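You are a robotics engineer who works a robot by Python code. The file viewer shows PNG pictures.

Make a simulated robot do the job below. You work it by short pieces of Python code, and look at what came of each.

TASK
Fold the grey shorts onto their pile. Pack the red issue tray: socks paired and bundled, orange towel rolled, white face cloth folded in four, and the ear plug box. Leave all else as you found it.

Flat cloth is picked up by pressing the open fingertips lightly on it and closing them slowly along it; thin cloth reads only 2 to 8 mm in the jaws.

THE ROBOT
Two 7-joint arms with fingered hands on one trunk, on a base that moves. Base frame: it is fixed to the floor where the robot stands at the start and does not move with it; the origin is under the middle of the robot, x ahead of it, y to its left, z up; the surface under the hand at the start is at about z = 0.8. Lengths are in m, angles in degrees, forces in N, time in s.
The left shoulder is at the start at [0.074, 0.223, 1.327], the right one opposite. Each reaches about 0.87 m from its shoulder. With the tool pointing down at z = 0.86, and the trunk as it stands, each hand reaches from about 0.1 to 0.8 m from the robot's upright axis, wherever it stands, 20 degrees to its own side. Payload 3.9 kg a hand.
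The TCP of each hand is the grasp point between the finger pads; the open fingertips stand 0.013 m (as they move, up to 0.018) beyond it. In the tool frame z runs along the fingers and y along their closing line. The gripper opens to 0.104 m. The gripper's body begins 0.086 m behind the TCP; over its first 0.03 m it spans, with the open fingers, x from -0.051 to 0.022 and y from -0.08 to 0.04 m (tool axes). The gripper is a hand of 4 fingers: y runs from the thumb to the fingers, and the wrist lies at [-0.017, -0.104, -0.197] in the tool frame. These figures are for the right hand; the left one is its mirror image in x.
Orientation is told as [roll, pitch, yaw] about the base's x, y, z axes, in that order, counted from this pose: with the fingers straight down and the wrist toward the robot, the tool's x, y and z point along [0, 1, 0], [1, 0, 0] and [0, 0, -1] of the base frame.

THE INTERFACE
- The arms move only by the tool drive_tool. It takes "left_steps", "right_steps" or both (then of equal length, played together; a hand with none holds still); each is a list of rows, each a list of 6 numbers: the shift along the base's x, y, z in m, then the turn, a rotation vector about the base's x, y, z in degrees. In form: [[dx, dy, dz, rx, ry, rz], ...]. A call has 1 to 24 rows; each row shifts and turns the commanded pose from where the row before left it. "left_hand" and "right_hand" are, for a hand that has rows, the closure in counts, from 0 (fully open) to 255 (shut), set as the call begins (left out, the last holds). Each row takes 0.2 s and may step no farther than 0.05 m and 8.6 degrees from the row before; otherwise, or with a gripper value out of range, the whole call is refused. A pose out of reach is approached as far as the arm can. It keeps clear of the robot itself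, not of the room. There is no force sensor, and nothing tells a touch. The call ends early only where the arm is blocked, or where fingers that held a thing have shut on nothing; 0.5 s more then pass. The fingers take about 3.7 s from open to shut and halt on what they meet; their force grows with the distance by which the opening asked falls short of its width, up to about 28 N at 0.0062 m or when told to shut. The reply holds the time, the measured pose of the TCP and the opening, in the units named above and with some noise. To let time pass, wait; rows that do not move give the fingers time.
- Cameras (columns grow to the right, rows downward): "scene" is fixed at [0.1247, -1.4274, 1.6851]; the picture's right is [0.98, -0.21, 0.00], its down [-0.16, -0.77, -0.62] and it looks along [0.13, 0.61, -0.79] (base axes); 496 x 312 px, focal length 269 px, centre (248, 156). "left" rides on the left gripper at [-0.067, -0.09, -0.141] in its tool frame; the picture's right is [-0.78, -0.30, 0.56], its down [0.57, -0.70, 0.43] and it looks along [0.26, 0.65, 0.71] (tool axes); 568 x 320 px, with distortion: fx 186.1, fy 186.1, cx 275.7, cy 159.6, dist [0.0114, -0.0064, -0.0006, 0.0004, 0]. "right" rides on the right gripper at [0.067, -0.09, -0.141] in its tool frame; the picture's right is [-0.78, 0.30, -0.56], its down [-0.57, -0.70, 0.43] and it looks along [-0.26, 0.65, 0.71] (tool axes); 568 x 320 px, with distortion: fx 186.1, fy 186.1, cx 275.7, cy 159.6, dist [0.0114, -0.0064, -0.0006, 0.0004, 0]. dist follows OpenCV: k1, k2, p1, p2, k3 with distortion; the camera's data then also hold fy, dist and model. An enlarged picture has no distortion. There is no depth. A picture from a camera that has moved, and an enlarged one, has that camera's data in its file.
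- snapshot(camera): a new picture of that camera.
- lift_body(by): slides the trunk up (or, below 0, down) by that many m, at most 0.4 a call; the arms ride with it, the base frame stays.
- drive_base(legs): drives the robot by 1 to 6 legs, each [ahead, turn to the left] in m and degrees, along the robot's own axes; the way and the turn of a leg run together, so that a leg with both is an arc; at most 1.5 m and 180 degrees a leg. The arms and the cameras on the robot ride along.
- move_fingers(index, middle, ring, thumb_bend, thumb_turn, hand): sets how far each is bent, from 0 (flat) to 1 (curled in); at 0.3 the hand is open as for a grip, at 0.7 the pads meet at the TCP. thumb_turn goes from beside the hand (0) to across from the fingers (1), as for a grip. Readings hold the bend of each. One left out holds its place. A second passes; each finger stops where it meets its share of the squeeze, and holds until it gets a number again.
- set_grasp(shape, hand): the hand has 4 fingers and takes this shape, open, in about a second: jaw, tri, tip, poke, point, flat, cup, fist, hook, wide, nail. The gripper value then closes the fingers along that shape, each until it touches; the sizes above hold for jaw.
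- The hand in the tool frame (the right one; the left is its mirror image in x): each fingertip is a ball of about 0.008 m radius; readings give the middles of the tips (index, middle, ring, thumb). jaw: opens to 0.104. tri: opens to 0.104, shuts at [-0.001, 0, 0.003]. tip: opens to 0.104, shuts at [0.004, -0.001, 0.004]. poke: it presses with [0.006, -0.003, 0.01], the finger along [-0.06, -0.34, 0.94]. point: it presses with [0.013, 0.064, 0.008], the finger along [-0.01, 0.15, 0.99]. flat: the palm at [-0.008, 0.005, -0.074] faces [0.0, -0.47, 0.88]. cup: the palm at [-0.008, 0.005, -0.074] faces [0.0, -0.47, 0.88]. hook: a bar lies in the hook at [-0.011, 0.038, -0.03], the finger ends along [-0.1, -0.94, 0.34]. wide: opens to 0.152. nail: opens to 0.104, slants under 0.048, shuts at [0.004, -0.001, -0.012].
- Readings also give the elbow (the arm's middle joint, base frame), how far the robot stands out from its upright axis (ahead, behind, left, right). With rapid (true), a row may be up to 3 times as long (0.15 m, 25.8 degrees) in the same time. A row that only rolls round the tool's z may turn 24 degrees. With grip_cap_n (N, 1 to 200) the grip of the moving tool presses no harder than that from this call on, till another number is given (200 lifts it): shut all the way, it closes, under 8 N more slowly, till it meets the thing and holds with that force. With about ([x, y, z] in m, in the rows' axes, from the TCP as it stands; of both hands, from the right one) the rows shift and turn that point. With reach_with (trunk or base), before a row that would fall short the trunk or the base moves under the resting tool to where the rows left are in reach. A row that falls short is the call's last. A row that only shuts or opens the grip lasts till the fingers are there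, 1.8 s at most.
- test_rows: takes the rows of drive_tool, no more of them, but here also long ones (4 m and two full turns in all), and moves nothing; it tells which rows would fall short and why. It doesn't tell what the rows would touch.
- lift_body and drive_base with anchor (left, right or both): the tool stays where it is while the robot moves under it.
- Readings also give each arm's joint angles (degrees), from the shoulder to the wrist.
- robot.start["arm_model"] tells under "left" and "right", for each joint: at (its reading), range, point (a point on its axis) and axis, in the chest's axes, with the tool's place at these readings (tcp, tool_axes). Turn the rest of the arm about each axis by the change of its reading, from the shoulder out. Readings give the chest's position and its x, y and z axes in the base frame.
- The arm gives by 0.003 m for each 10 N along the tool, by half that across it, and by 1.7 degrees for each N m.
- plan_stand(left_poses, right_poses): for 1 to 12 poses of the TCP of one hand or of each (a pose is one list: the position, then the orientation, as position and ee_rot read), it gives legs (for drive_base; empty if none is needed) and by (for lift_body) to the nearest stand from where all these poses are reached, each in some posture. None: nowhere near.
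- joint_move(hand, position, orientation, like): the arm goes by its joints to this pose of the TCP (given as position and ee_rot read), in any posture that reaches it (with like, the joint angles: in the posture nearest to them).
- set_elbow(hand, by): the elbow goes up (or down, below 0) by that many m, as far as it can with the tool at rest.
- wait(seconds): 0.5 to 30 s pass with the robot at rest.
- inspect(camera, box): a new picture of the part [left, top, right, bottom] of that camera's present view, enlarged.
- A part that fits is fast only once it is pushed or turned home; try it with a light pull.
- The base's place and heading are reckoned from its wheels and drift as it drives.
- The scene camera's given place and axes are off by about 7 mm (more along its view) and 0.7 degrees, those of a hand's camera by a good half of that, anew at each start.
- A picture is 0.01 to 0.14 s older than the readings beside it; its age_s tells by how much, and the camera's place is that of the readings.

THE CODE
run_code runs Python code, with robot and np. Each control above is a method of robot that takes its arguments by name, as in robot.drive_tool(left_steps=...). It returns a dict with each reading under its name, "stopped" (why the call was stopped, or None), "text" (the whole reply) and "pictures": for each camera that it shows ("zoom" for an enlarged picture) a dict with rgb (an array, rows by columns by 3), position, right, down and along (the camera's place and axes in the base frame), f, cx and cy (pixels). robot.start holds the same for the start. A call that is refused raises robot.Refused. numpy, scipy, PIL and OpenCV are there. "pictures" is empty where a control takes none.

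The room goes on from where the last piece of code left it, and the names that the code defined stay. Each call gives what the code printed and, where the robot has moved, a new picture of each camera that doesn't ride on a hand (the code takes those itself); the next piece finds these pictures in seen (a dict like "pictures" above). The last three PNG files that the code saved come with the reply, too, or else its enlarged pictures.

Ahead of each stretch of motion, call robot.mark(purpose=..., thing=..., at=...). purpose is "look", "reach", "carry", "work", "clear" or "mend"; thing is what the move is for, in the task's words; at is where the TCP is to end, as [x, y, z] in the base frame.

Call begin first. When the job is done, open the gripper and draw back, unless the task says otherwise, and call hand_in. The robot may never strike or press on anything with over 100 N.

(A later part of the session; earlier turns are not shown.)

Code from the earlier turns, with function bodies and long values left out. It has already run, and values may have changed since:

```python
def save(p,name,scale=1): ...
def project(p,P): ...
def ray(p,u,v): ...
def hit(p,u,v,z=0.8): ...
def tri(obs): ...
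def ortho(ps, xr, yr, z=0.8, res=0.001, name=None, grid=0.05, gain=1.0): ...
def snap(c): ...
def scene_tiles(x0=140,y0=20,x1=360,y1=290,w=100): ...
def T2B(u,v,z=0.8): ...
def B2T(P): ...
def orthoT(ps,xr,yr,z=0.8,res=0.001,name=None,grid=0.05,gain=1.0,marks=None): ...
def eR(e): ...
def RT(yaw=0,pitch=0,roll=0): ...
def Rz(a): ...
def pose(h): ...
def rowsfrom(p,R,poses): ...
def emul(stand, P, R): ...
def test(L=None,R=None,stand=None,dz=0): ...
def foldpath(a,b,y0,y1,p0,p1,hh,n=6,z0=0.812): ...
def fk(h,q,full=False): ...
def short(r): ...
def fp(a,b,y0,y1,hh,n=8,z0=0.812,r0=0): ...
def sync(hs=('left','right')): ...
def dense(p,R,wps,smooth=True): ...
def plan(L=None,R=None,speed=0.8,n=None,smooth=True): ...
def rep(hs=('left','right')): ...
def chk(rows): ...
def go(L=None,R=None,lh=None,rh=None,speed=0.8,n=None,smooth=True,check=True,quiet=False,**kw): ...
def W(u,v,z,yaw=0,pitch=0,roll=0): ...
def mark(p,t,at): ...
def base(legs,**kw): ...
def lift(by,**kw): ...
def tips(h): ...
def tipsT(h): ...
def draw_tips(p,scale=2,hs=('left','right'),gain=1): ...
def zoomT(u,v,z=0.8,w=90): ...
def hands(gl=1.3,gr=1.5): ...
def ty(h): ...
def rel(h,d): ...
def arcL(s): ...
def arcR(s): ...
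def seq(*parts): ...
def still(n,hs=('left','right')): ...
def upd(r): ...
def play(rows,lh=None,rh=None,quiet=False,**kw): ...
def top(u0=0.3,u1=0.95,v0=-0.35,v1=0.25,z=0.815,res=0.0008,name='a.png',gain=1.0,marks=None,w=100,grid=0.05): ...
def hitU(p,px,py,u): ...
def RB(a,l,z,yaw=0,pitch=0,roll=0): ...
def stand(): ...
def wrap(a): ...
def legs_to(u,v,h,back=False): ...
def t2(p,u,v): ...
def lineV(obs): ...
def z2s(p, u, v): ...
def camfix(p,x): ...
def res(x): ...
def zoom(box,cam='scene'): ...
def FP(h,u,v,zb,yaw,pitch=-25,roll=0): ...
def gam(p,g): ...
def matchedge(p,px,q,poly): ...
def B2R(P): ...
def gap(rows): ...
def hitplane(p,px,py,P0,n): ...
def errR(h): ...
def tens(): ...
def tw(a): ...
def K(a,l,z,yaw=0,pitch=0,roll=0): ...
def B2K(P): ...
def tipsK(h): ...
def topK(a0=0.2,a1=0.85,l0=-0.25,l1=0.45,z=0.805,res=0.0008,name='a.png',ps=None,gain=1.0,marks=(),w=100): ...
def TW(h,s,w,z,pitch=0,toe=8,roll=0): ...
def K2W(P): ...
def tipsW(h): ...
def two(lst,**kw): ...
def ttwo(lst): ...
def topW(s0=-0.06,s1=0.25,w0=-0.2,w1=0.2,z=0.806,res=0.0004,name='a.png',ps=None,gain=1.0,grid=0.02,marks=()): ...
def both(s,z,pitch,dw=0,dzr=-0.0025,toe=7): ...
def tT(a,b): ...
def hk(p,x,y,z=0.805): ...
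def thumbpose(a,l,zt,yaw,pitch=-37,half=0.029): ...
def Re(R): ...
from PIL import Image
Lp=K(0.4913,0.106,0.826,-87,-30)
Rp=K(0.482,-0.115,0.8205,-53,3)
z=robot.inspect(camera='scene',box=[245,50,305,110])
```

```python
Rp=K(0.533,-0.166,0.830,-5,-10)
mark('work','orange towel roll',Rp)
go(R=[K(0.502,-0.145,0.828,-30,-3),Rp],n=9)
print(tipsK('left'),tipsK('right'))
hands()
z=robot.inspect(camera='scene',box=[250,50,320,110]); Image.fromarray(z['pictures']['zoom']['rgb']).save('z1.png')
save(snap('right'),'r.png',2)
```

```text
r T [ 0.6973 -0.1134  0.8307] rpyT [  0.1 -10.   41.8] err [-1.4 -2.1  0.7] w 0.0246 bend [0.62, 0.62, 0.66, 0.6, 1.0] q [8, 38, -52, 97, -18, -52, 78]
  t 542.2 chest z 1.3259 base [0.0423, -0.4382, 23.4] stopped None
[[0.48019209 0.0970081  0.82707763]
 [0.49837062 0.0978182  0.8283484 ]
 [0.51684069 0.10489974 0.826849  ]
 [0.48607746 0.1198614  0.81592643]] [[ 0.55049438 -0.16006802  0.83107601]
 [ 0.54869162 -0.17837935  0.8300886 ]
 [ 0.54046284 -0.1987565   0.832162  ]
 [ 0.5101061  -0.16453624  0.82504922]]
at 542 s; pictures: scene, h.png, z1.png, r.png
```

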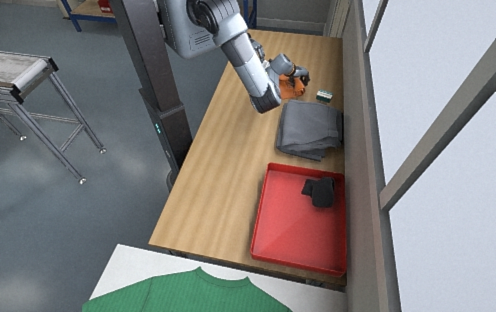

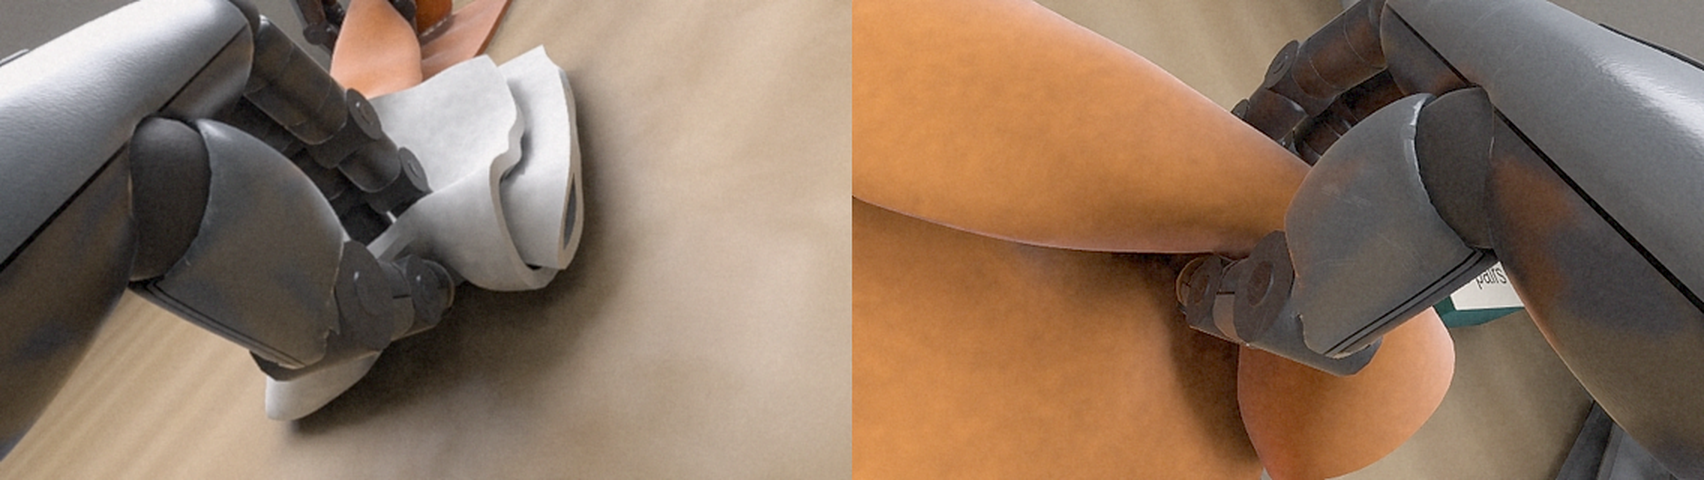

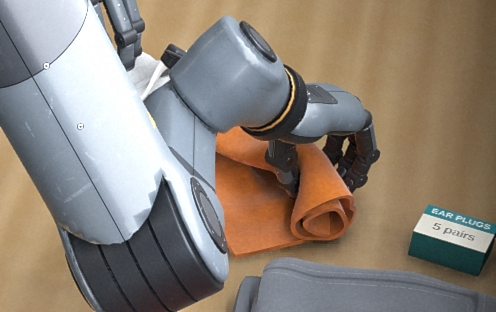

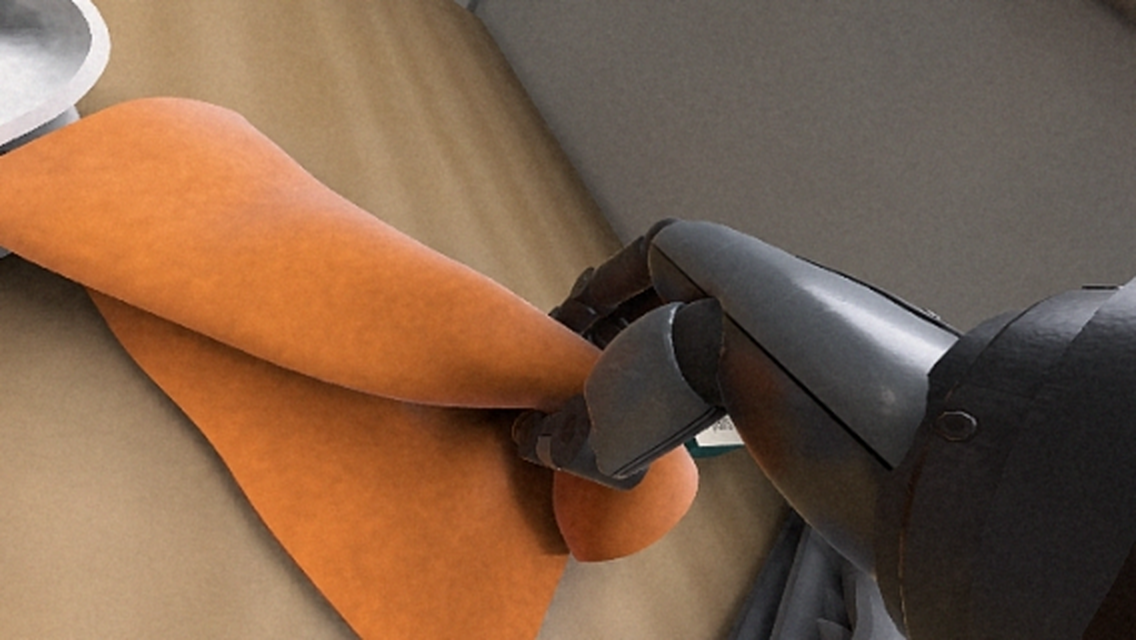

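```python
pr=snap('right'); pl=snap('left')
zs=robot.inspect(camera='scene',box=[255,55,315,110])['pictures']['zoom']
topK(0.35,0.65,-0.28,0.15,0.806,0.0006,'a.png',[pr])
topK(0.35,0.65,-0.28,0.15,0.806,0.0006,'b.png',[zs])
z=robot.inspect(camera='left',box=[290,20,470,160]); Image.fromarray(z['pictures']['zoom']['rgb']).resize((1136,640)).save('z2.png')
```

```text
at 542 s; pictures: a.png, b.png, z2.png
```

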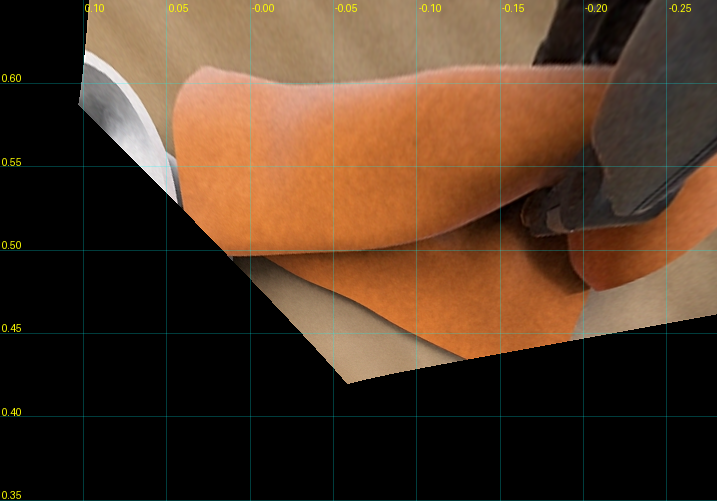

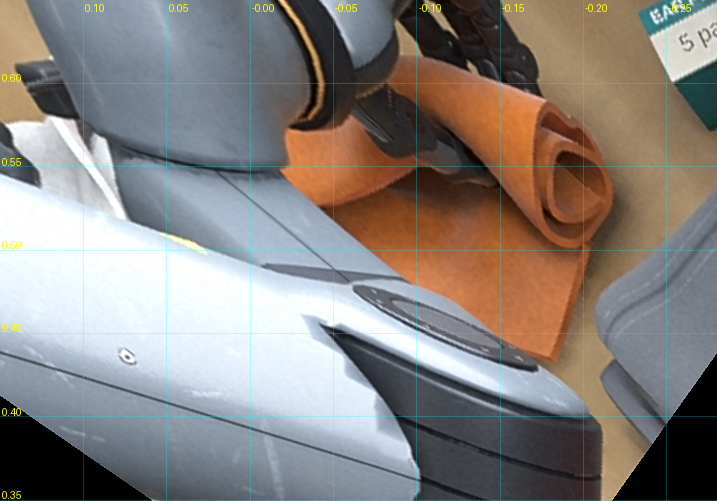

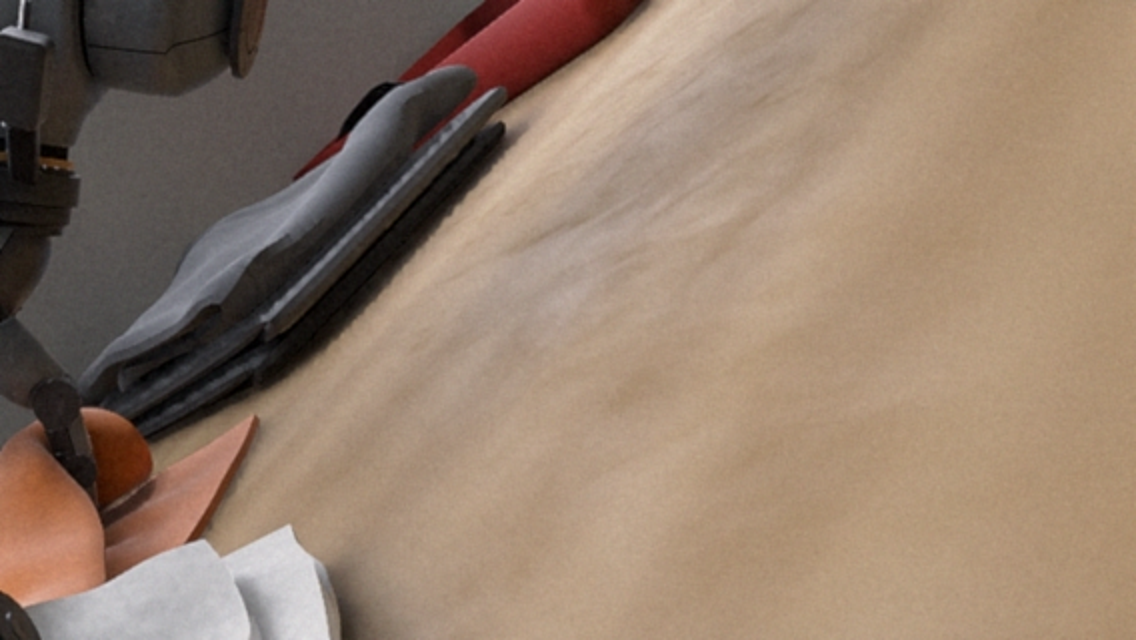

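```python
Rp=thumbpose(0.495,-0.158,0.821,-12,-42,0.02)
print(B2K(Rp[0]))
mark('work','orange towel roll',Rp)
go(R=[Rp],n=7)
print(tipsK('right'))
hands()
z=robot.inspect(camera='scene',box=[250,50,320,110]); Image.fromarray(z['pictures']['zoom']['rgb']).save('z1.png')
save(snap('right'),'r.png',2)
```

```text
[ 0.50822909 -0.16081193  0.8358689 ]
r T [ 0.6762 -0.1278  0.8366] rpyT [  0.3 -41.9  34.8] err [-1.8 -1.9  0.7] w 0.0246 bend [0.62, 0.62, 0.66, 0.6, 1.0] q [-1, 32, -54, 83, -77, -57, 122]
  t 544.2 chest z 1.3255 base [0.0423, -0.4382, 23.4] stopped None
[[ 0.52310765 -0.15632532  0.84715388]
 [ 0.51967427 -0.17440084  0.84614516]
 [ 0.50895144 -0.19361923  0.84443809]
 [ 0.49150003 -0.15774329  0.82095374]]
at 544 s; pictures: scene, h.png, z1.png, r.png
```

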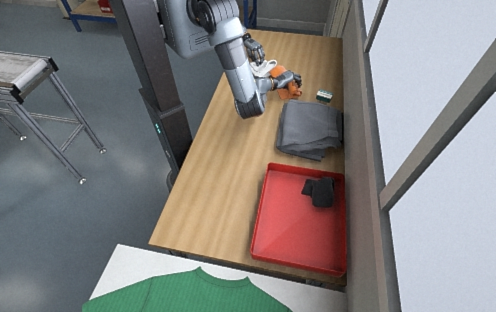

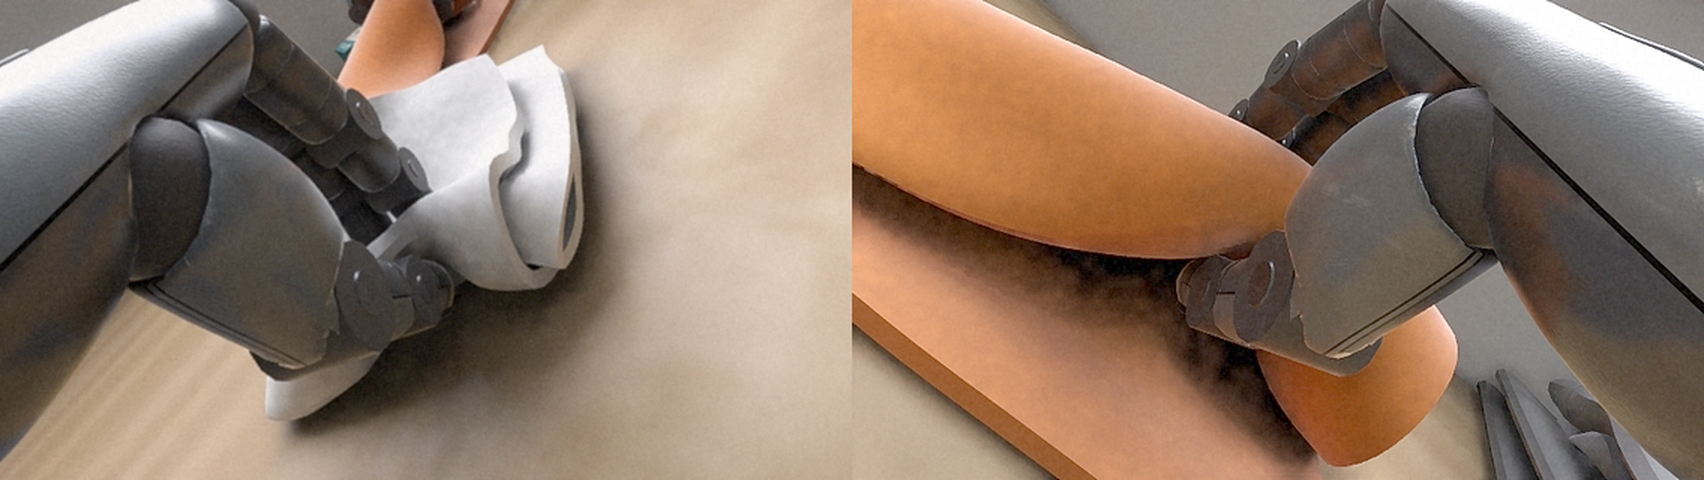

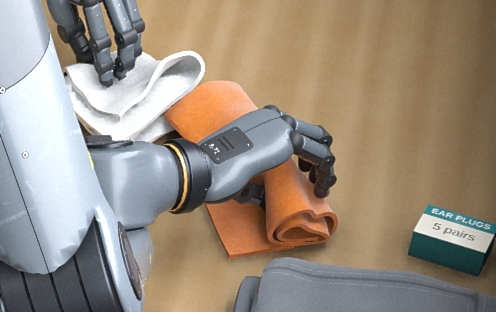

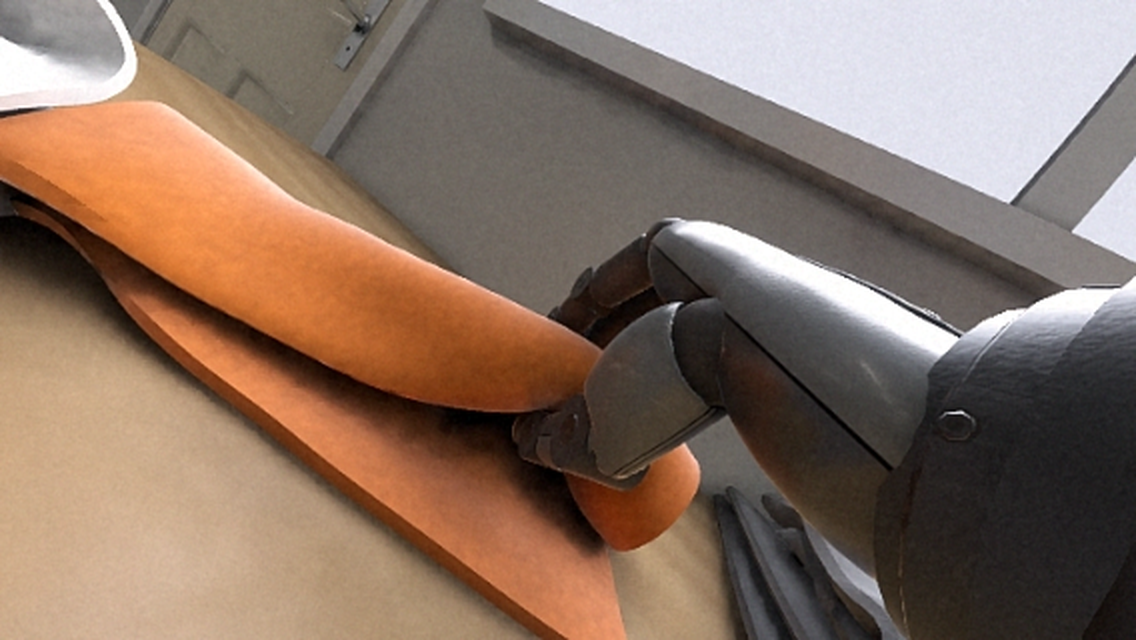

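```python
Rp=thumbpose(0.466,-0.152,0.824,-12,-32,0.042)
mark('reach','orange towel roll',K(0.515,-0.105,0.885,-12,15))
go(R=[Rp],rh=95,n=6)
print(tipsK('right'))
go(R=[K(0.503,-0.14,0.878,-12,-15),K(0.515,-0.108,0.885,-12,15)],rh=0,n=8)
print(tipsK('right'))
hands()
zs=robot.inspect(camera='scene',box=[250,50,320,110])['pictures']['zoom']; Image.fromarray(zs['rgb']).save('z1.png')
pr=snap('right'); topK(0.35,0.65,-0.28,0.15,0.82,0.0006,'a.png',[pr])
```

```text
r T [ 0.6703 -0.1326  0.8491] rpyT [  0.3 -32.2  34.8] err [-0.7 -1.7  1.1] w 0.0659 bend [0.45, 0.45, 0.45, 0.45, 0.99] q [-3, 33, -51, 93, -62, -54, 106]
  t 545.8 chest z 1.326 base [0.0423, -0.4382, 23.4] stopped None
[[ 0.53536443 -0.15767905  0.86712703]
 [ 0.53051807 -0.17791805  0.86746734]
 [ 0.52431408 -0.19982175  0.86918445]
 [ 0.46416403 -0.15279849  0.82397643]]
r T [ 0.6425 -0.0864  0.886 ] rpyT [ 0.2 14.6 34.7] err [-1.7 -1.7  1. ] w 0.1012 bend [0.32, 0.3, 0.3, 0.3, 0.98] q [15, 22, -41, 102, 8, -85, 58]
  t 547.9 chest z 1.3257 base [0.0423, -0.4382, 23.4] stopped None
[[ 0.56985976 -0.10753892  0.8682704 ]
 [ 0.56478532 -0.13078759  0.86697835]
 [ 0.56190378 -0.15431539  0.87017665]
 [ 0.45532084 -0.09556816  0.89950495]]
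at 548 s; pictures: scene, h.png, z1.png, a.png
```

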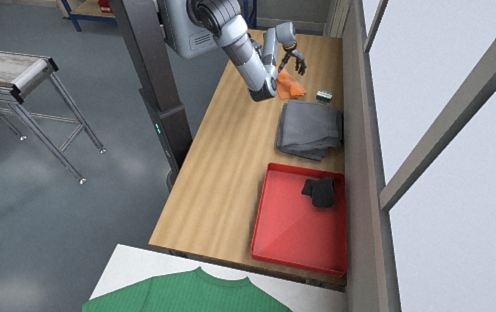

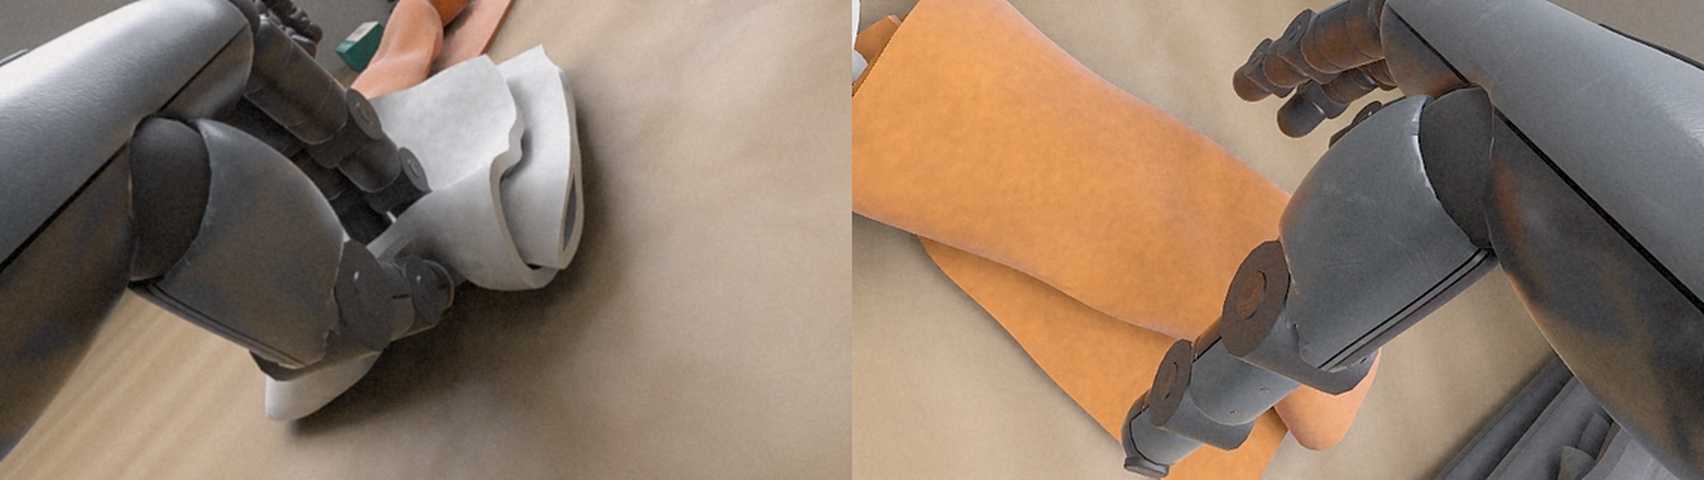

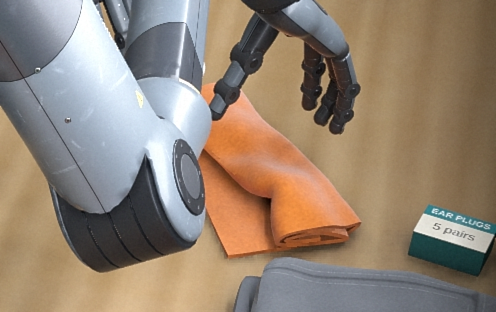

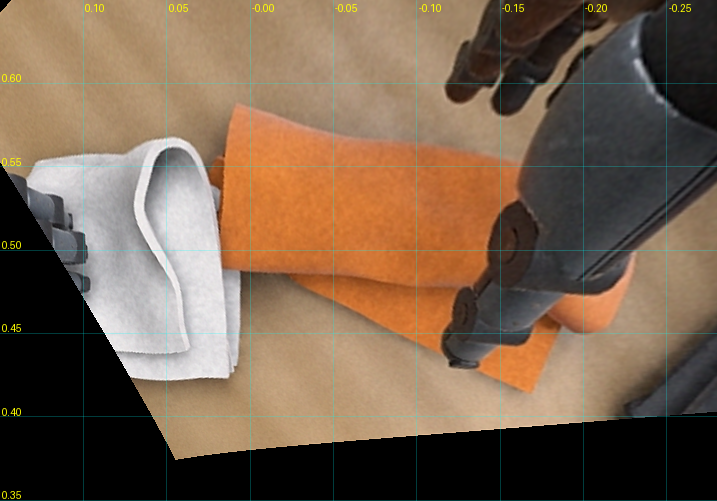

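```python
save(snap('right'),'r.png',2)
z=robot.inspect(camera='right',box=[20,50,160,170]); Image.fromarray(z['pictures']['zoom']['rgb']).resize((1136,640)).save('z2.png')
```

```text
at 548 s; pictures: r.png, z2.png
```

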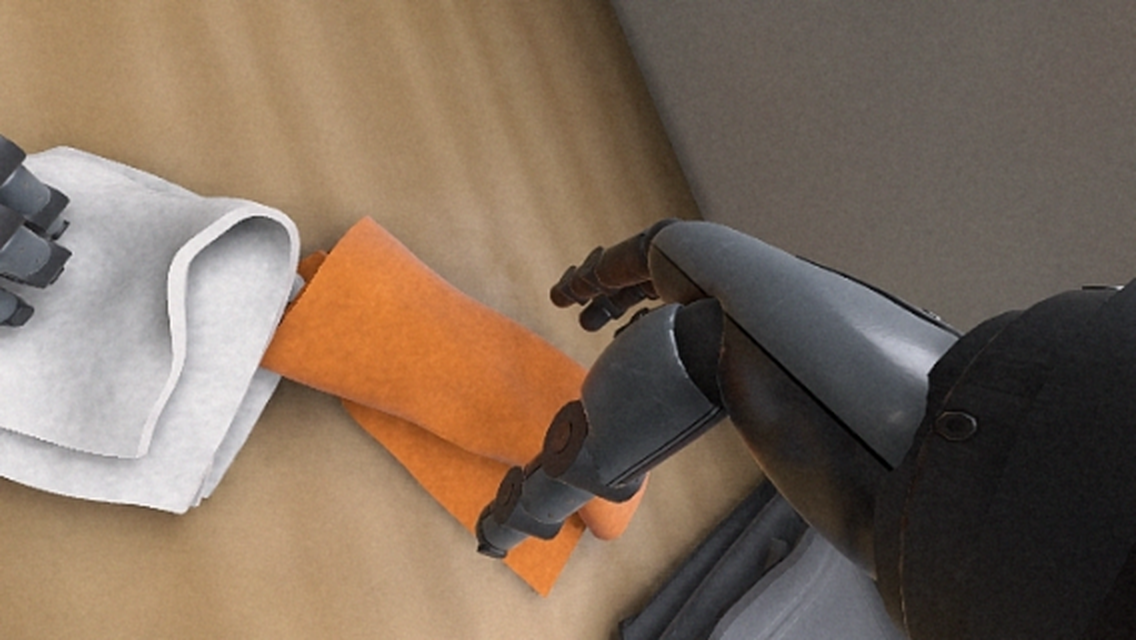

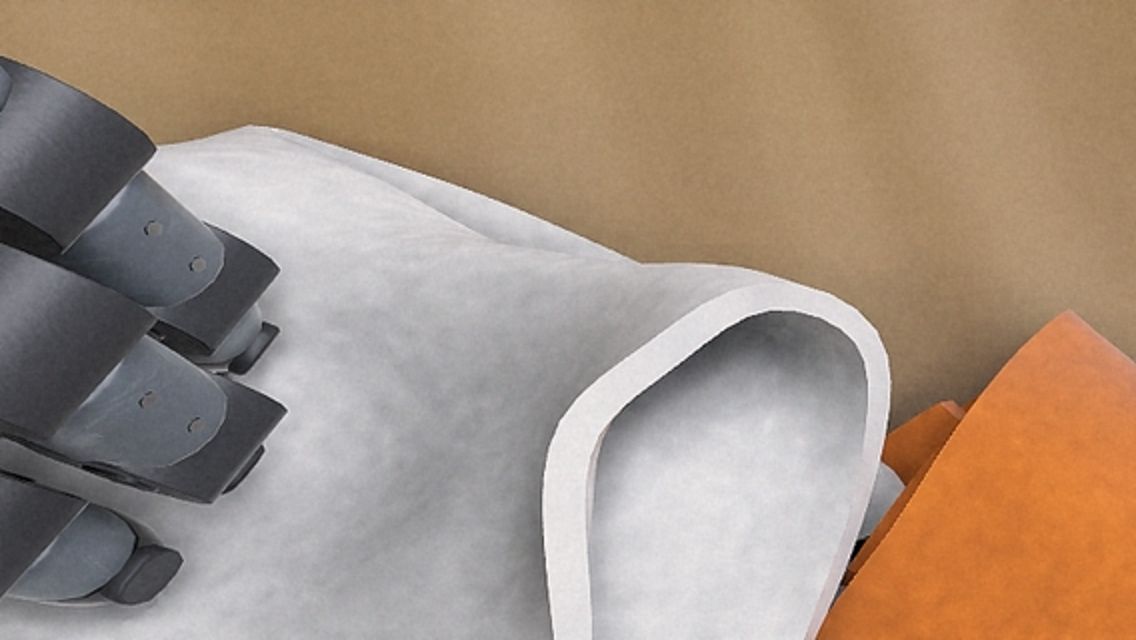

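```python
R1=K(0.523,-0.135,0.8435,-10,27)
R2=K(0.503,-0.132,0.826,-10,25)
print(short(test(R=[R1,R2])))
mark('reach','orange towel roll',R2)
go(R=[K(0.526,-0.128,0.866,-10,24),R1],n=4)
print(tipsK('right'))
go(R=[R2],rh=175,n=12,smooth=False)
upd(robot.wait(seconds=0.5)); rep(['right'])
print(tipsK('right'))
hands()
zs=robot.inspect(camera='scene',box=[250,50,320,110])['pictures']['zoom']; Image.fromarray(zs['rgb']).save('z1.png')
save(snap('right'),'r.png',2)
```

```text
r T [ 0.6679 -0.0993  0.8447] rpyT [ 0.3 26.9 36.8] err [-1.4 -1.9  1.2] w 0.1012 bend [0.32, 0.3, 0.3, 0.3, 0.98] q [20, 22, -36, 89, 22, -85, 49]
  t 549.2 chest z 1.3257 base [0.0423, -0.4382, 23.4] stopped None
[[ 0.57292848 -0.13193339  0.81548023]
 [ 0.56842304 -0.15530011  0.81420846]
 [ 0.56701044 -0.17902964  0.81685495]
 [ 0.46716255 -0.12576446  0.87037622]]
r T [ 0.6528 -0.1114  0.827 ] rpyT [-0.  25.1 36.7] err [-0.6 -1.5  1. ] w 0.034 bend [0.57, 0.58, 0.57, 0.57, 1.0] q [16, 22, -38, 91, 18, -82, 51]
  t 552.1 chest z 1.3257 base [0.0423, -0.4382, 23.4] stopped None
r T [ 0.6529 -0.1113  0.827 ] rpyT [-0.  25.1 36.7] err [-0.5 -1.4  1. ] w 0.0338 bend [0.58, 0.58, 0.57, 0.57, 1.0] q [16, 22, -38, 91, 18, -82, 51]
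  t 552.7 chest z 1.3257 base [0.0423, -0.4382, 23.4] stopped None
[[ 0.52242564 -0.12623256  0.81304681]
 [ 0.51967928 -0.14615838  0.81324508]
 [ 0.51678607 -0.16798761  0.81666909]
 [ 0.47858536 -0.12845352  0.83485729]]
at 553 s; pictures: scene, h.png, z1.png, r.png
```

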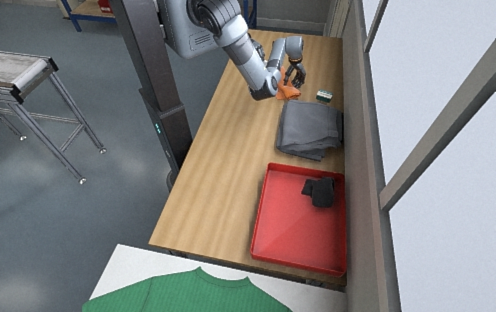

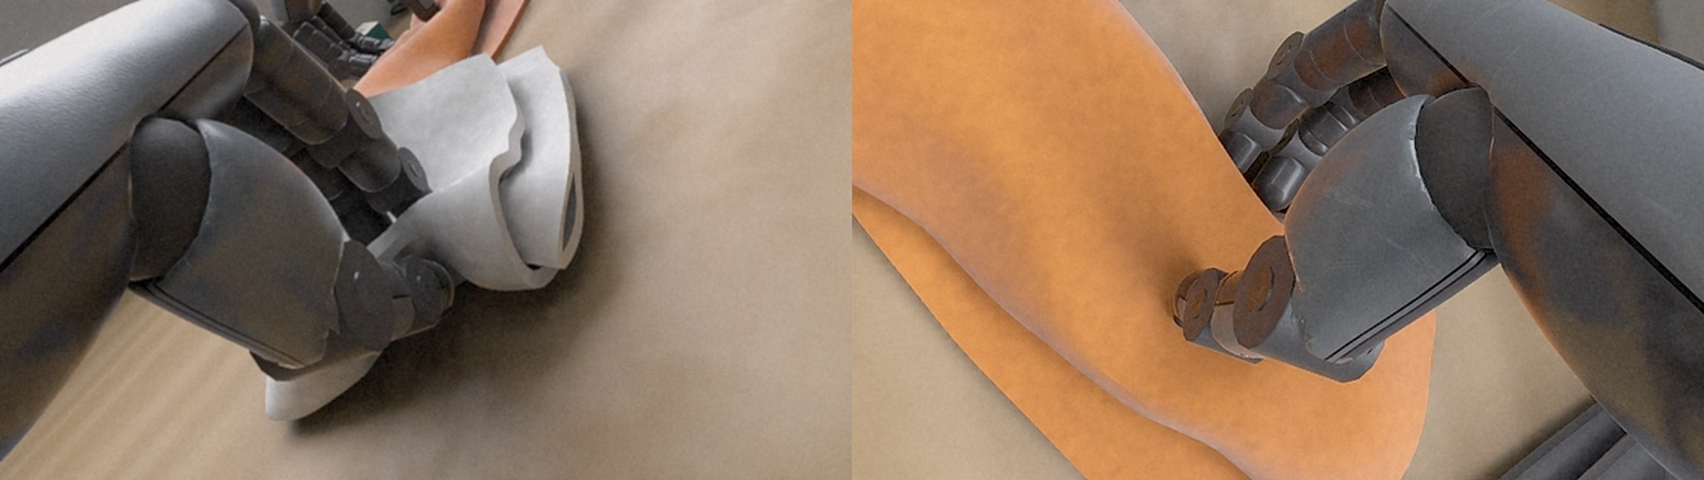

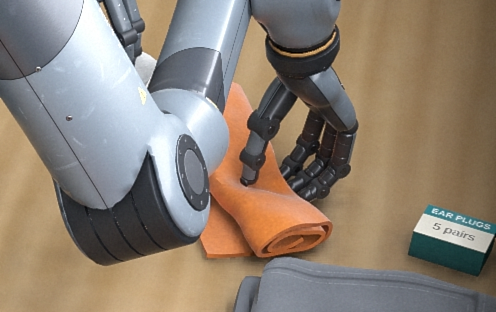

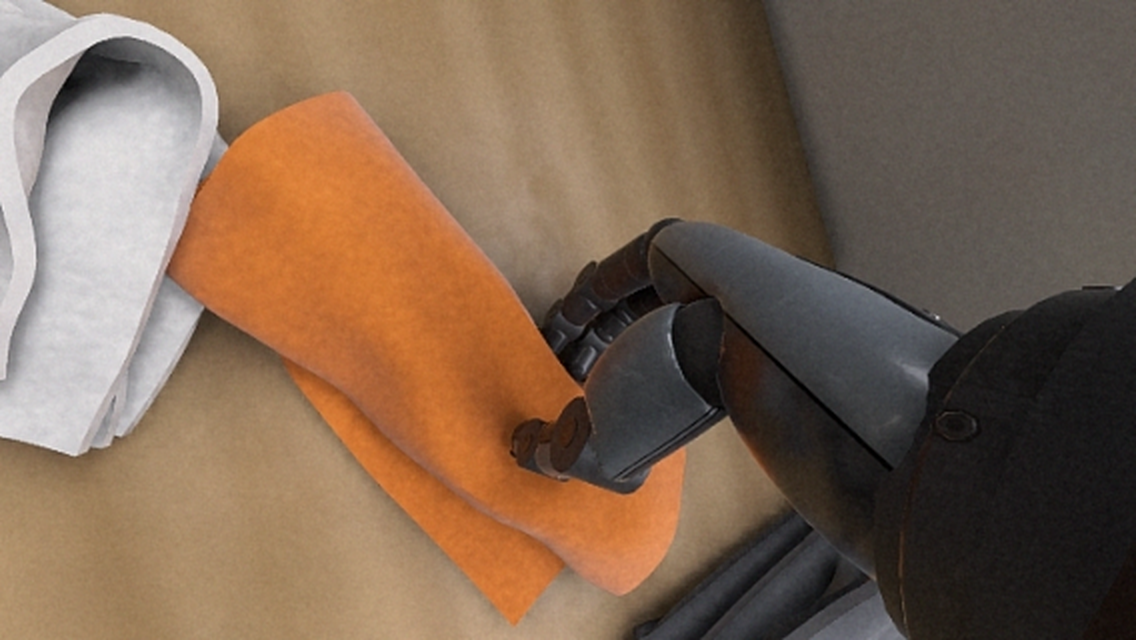

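```python
R3=K(0.497,-0.130,0.824,-10,22)
R4=K(0.492,-0.128,0.852,-10,-32)
mark('work','orange towel roll',R4)
go(R=[R3],rh=215,n=5,smooth=False)
go(R=[K(0.497,-0.129,0.838,-10,-5),R4],n=9)
print(tipsK('right'))
hands()
zs=robot.inspect(camera='scene',box=[250,50,320,110])['pictures']['zoom']; Image.fromarray(zs['rgb']).save('z1.png')
save(snap('right'),'r.png',2)
```

```text
r T [ 0.6471 -0.1144  0.825 ] rpyT [ 0.  21.9 36.7] err [-0.7 -1.5  1. ] w 0.0153 bend [0.67, 0.66, 0.68, 0.64, 1.0] q [14, 22, -39, 94, 14, -80, 52]
  t 554.4 chest z 1.3257 base [0.0423, -0.4382, 23.4] stopped None
r T [ 0.6419 -0.1171  0.8519] rpyT [  0.1 -32.2  36.8] err [-1.1 -1.9 -0.1] w 0.0118 bend [0.67, 0.67, 0.7, 0.64, 1.0] q [-6, 28, -50, 93, -66, -52, 102]
  t 556.8 chest z 1.3263 base [0.0423, -0.4382, 23.4] stopped None
[[ 0.50358548 -0.12288323  0.85521918]
 [ 0.50036467 -0.14120152  0.85469338]
 [ 0.48946508 -0.15960932  0.85508325]
 [ 0.47765503 -0.12658272  0.84128954]]
at 557 s; pictures: scene, h.png, z1.png, r.png
```

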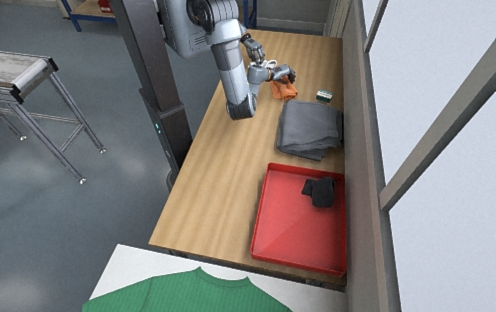

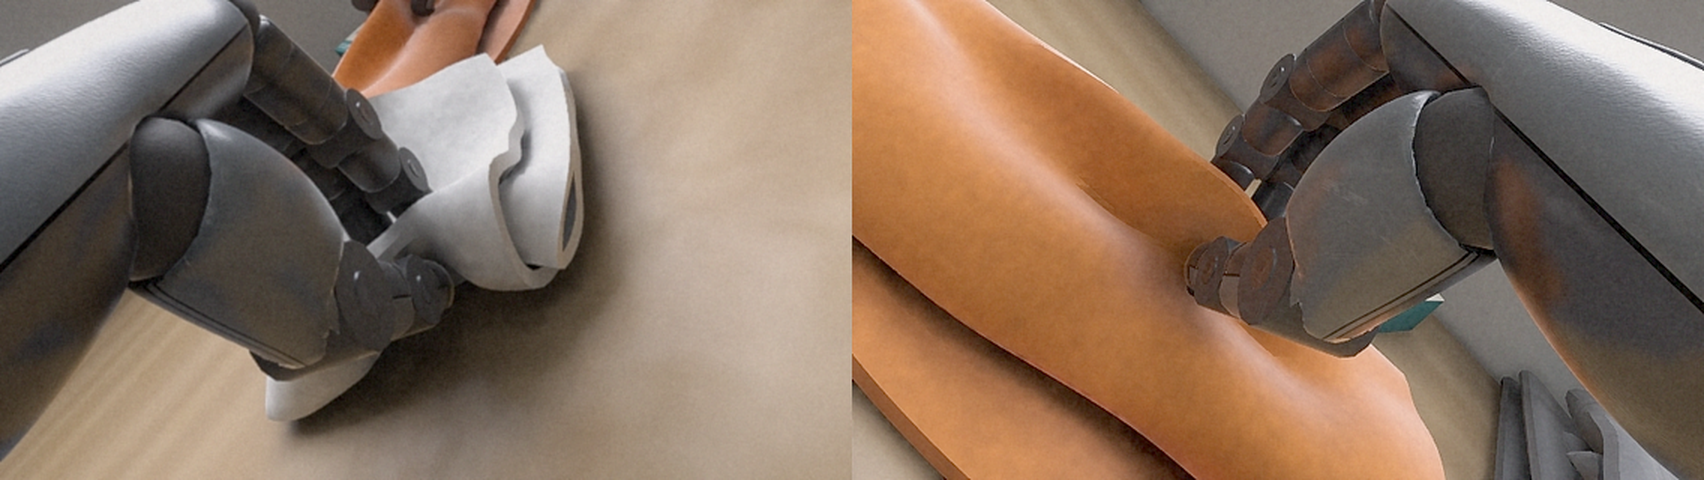

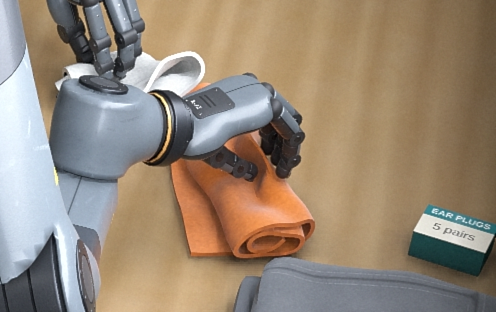

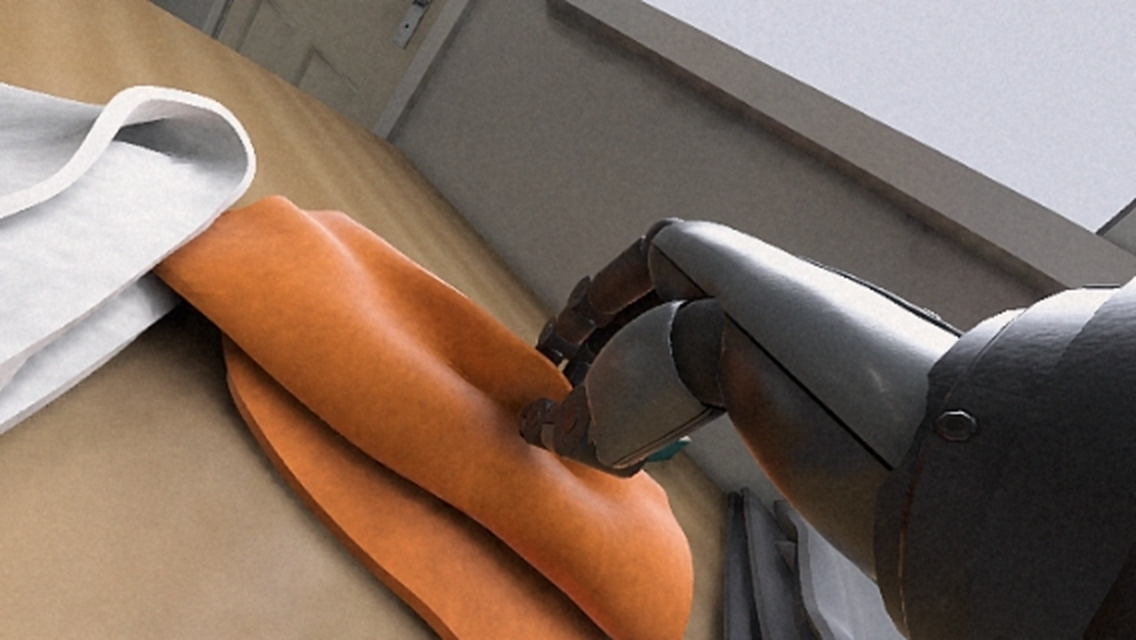

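```python
Rp=K(0.50,-0.108,0.89,-10,8)
mark('mend','orange towel roll',Rp)
go(R=[K(0.497,-0.128,0.862,-10,-25)],rh=0,n=4,smooth=False)
go(R=[K(0.502,-0.124,0.88,-10,-10),Rp],n=8)
print(tipsK('right'))
zs=robot.inspect(camera='scene',box=[250,50,320,110])['pictures']['zoom']; Image.fromarray(zs['rgb']).save('z1.png')
pr=snap('right'); save(pr,'r.png',2); topK(0.33,0.63,-0.28,0.15,0.82,0.0006,'a.png',[pr])
```

```text
r T [ 0.6441 -0.1135  0.8621] rpyT [  0.1 -25.1  36.8] err [-2.3 -2.   0.1] w 0.1027 bend [0.33, 0.3, 0.3, 0.28, 0.97] q [-5, 27, -48, 99, -52, -53, 88]
  t 558.1 chest z 1.3263 base [0.0423, -0.4382, 23.4] stopped None
r T [ 0.6322 -0.0965  0.8902] rpyT [ 0.4  8.  36.7] err [-1.7 -0.9  0.2] w 0.1027 bend [0.33, 0.3, 0.3, 0.34, 0.97] q [8, 21, -40, 107, -2, -81, 56]
  t 560.3 chest z 1.3254 base [0.0423, -0.4382, 23.4] stopped None
[[ 0.55303739 -0.10484914  0.87811507]
 [ 0.55526253 -0.12890815  0.87816647]
 [ 0.5493953  -0.15256488  0.8806534 ]
 [ 0.43959827 -0.09675107  0.89736417]]
at 560 s; pictures: scene, z1.png, r.png, a.png
```

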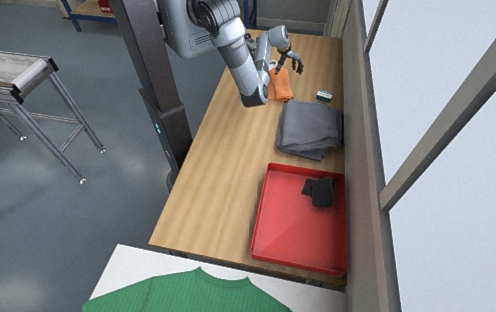

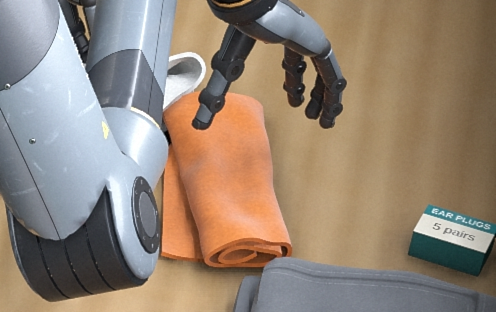

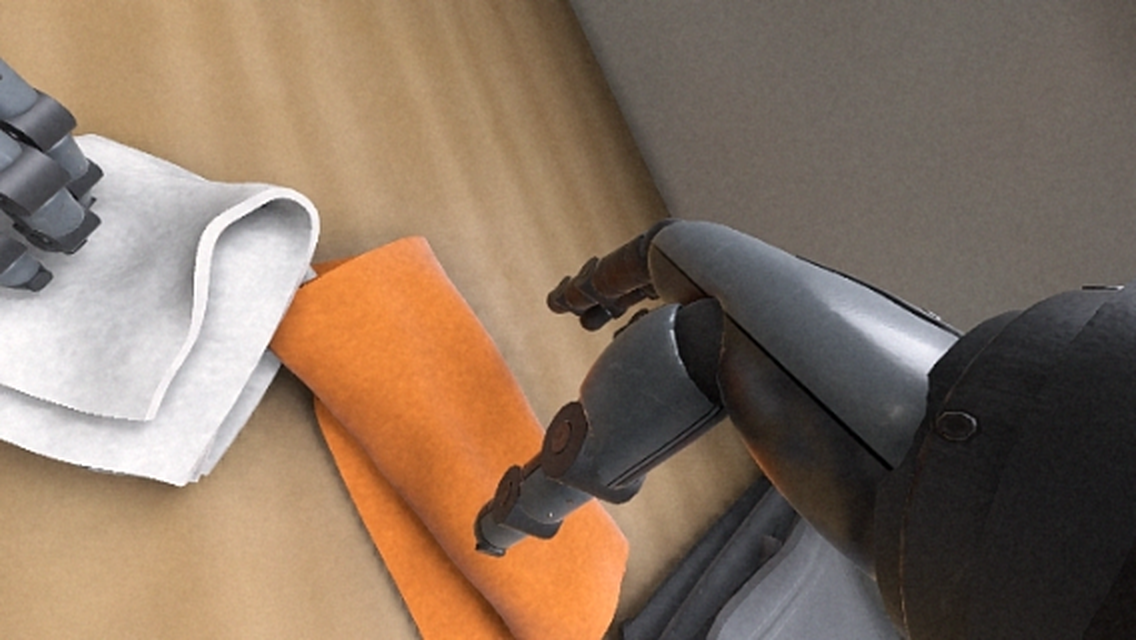

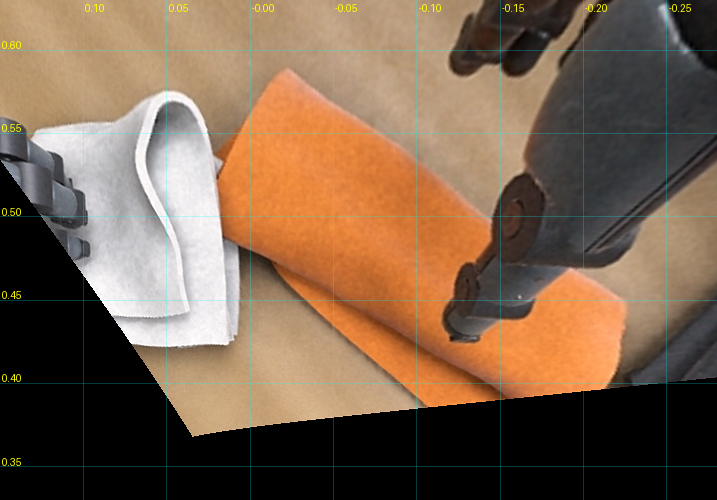

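```python
R1=K(0.4705,-0.1075,0.8255,-33,10)
R2=K(0.4705,-0.1075,0.8205,-33,10)
mark('reach','orange towel roll',R2)
go(R=[K(0.472,-0.1075,0.868,-32,10),R1],n=7)
print(tipsK('right'))
zs=robot.inspect(camera='scene',box=[250,50,320,110])['pictures']['zoom']; Image.fromarray(zs['rgb']).save('z1.png')
pr=snap('right'); save(pr,'r.png',2)
```

```text
r T [ 0.6118 -0.1184  0.8257] rpyT [ 0.2 10.  13.7] err [-1.5 -1.6  0.2] w 0.1029 bend [0.33, 0.3, 0.3, 0.34, 0.97] q [3, 14, -42, 96, -14, -83, 78]
  t 562.1 chest z 1.3262 base [0.0423, -0.4382, 23.4] stopped None
[[ 0.51936897 -0.12636302  0.81171261]
 [ 0.51202857 -0.14938258  0.81162181]
 [ 0.49747467 -0.1689154   0.8142491 ]
 [ 0.41874538 -0.07498201  0.83493816]]
at 562 s; pictures: scene, z1.png, r.png
```

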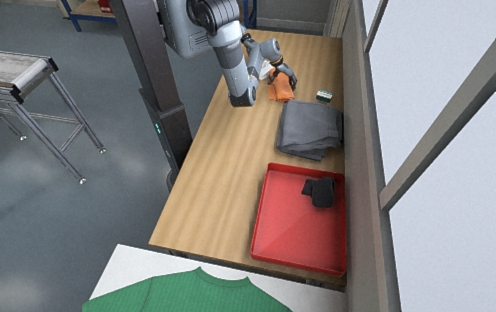

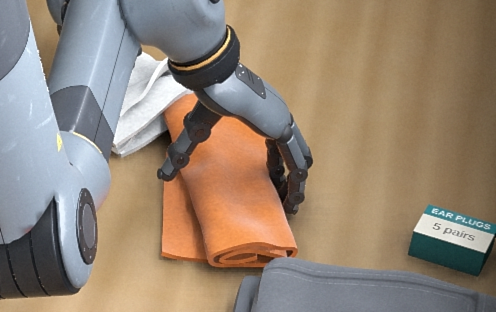

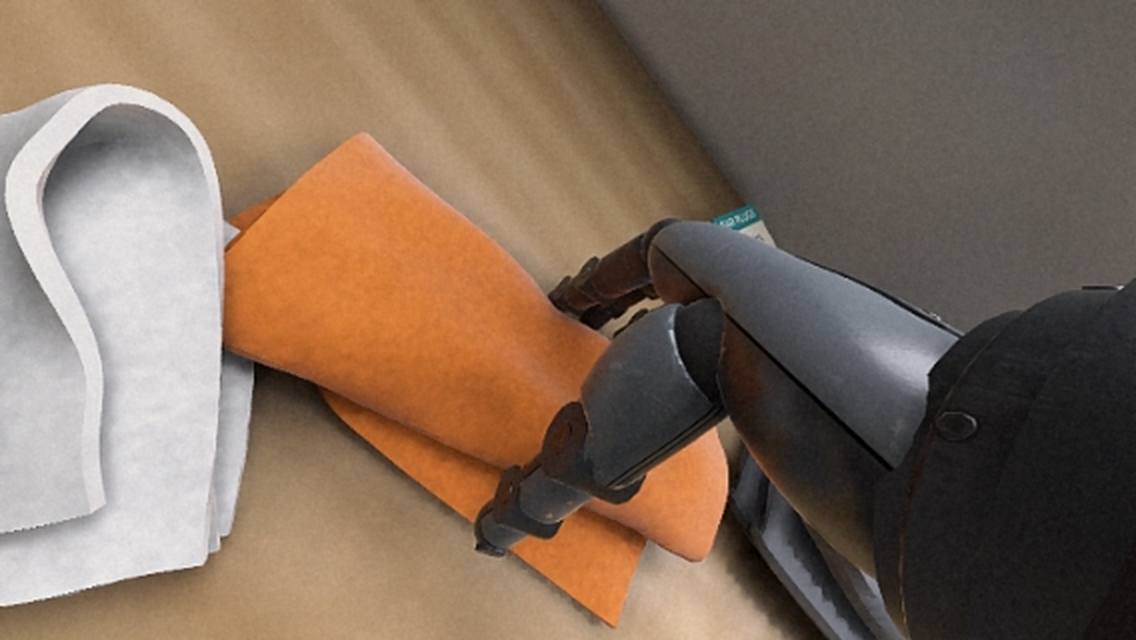

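```python
z=robot.inspect(camera='right',box=[230,105,350,195]); Image.fromarray(z['pictures']['zoom']['rgb']).resize((1136,640)).save('z2.png')
zs=robot.inspect(camera='scene',box=[265,72,310,105])['pictures']['zoom']; Image.fromarray(zs['rgb']).resize((992,624)).save('z1.png')
```

```text
at 562 s; pictures: z2.png, z1.png
```

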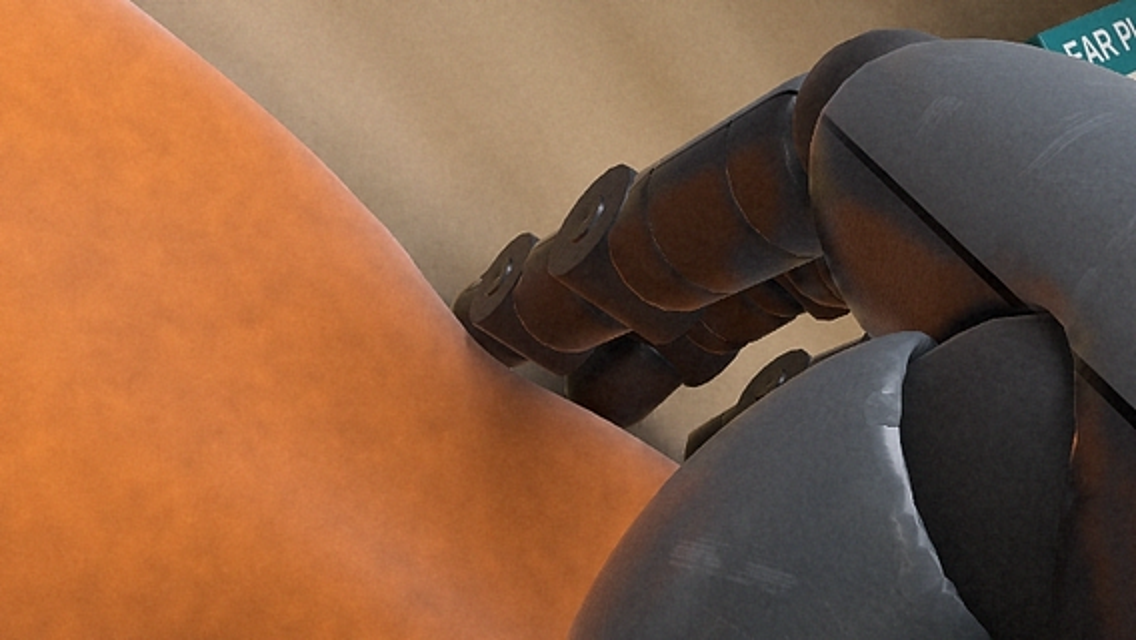

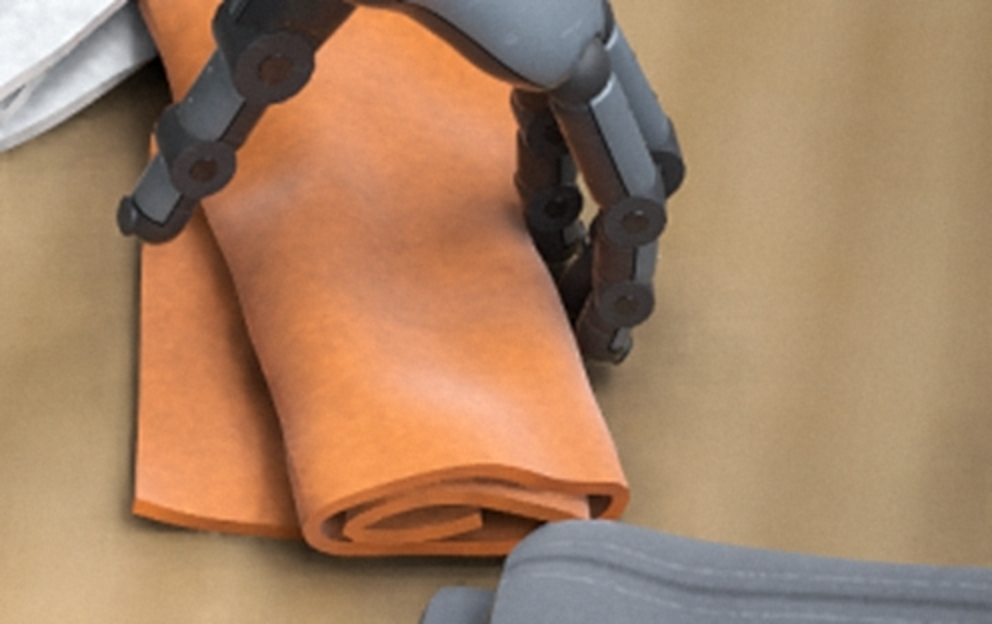

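```python
R2=K(0.4705,-0.1075,0.8195,-33,4)
go(R=[R2],n=2,quiet=True)
go(R=[K(0.468,-0.106,0.8185,-33,5)],rh=182,n=12,smooth=False)
print(tipsK('right'))
zs=robot.inspect(camera='scene',box=[260,62,315,105])['pictures']['zoom']; Image.fromarray(zs['rgb']).resize((992,624)).save('z1.png')
pr=snap('right'); save(pr,'r.png',2)
```

```text
r T [ 0.6099 -0.1189  0.8201] rpyT [-0.   4.9 13.7] err [-0.6 -1.3  1.6] w 0.0166 bend [0.65, 0.66, 0.7, 0.6, 1.0] q [2, 14, -45, 95, -20, -81, 82]
  t 565.8 chest z 1.3262 base [0.0423, -0.4382, 23.4] stopped None
[[ 0.48247629 -0.10759585  0.81408754]
 [ 0.47226931 -0.1224299   0.81432952]
 [ 0.4566675  -0.13650294  0.81900958]
 [ 0.44663657 -0.09338323  0.81923498]]
at 566 s; pictures: scene, z1.png, r.png
```

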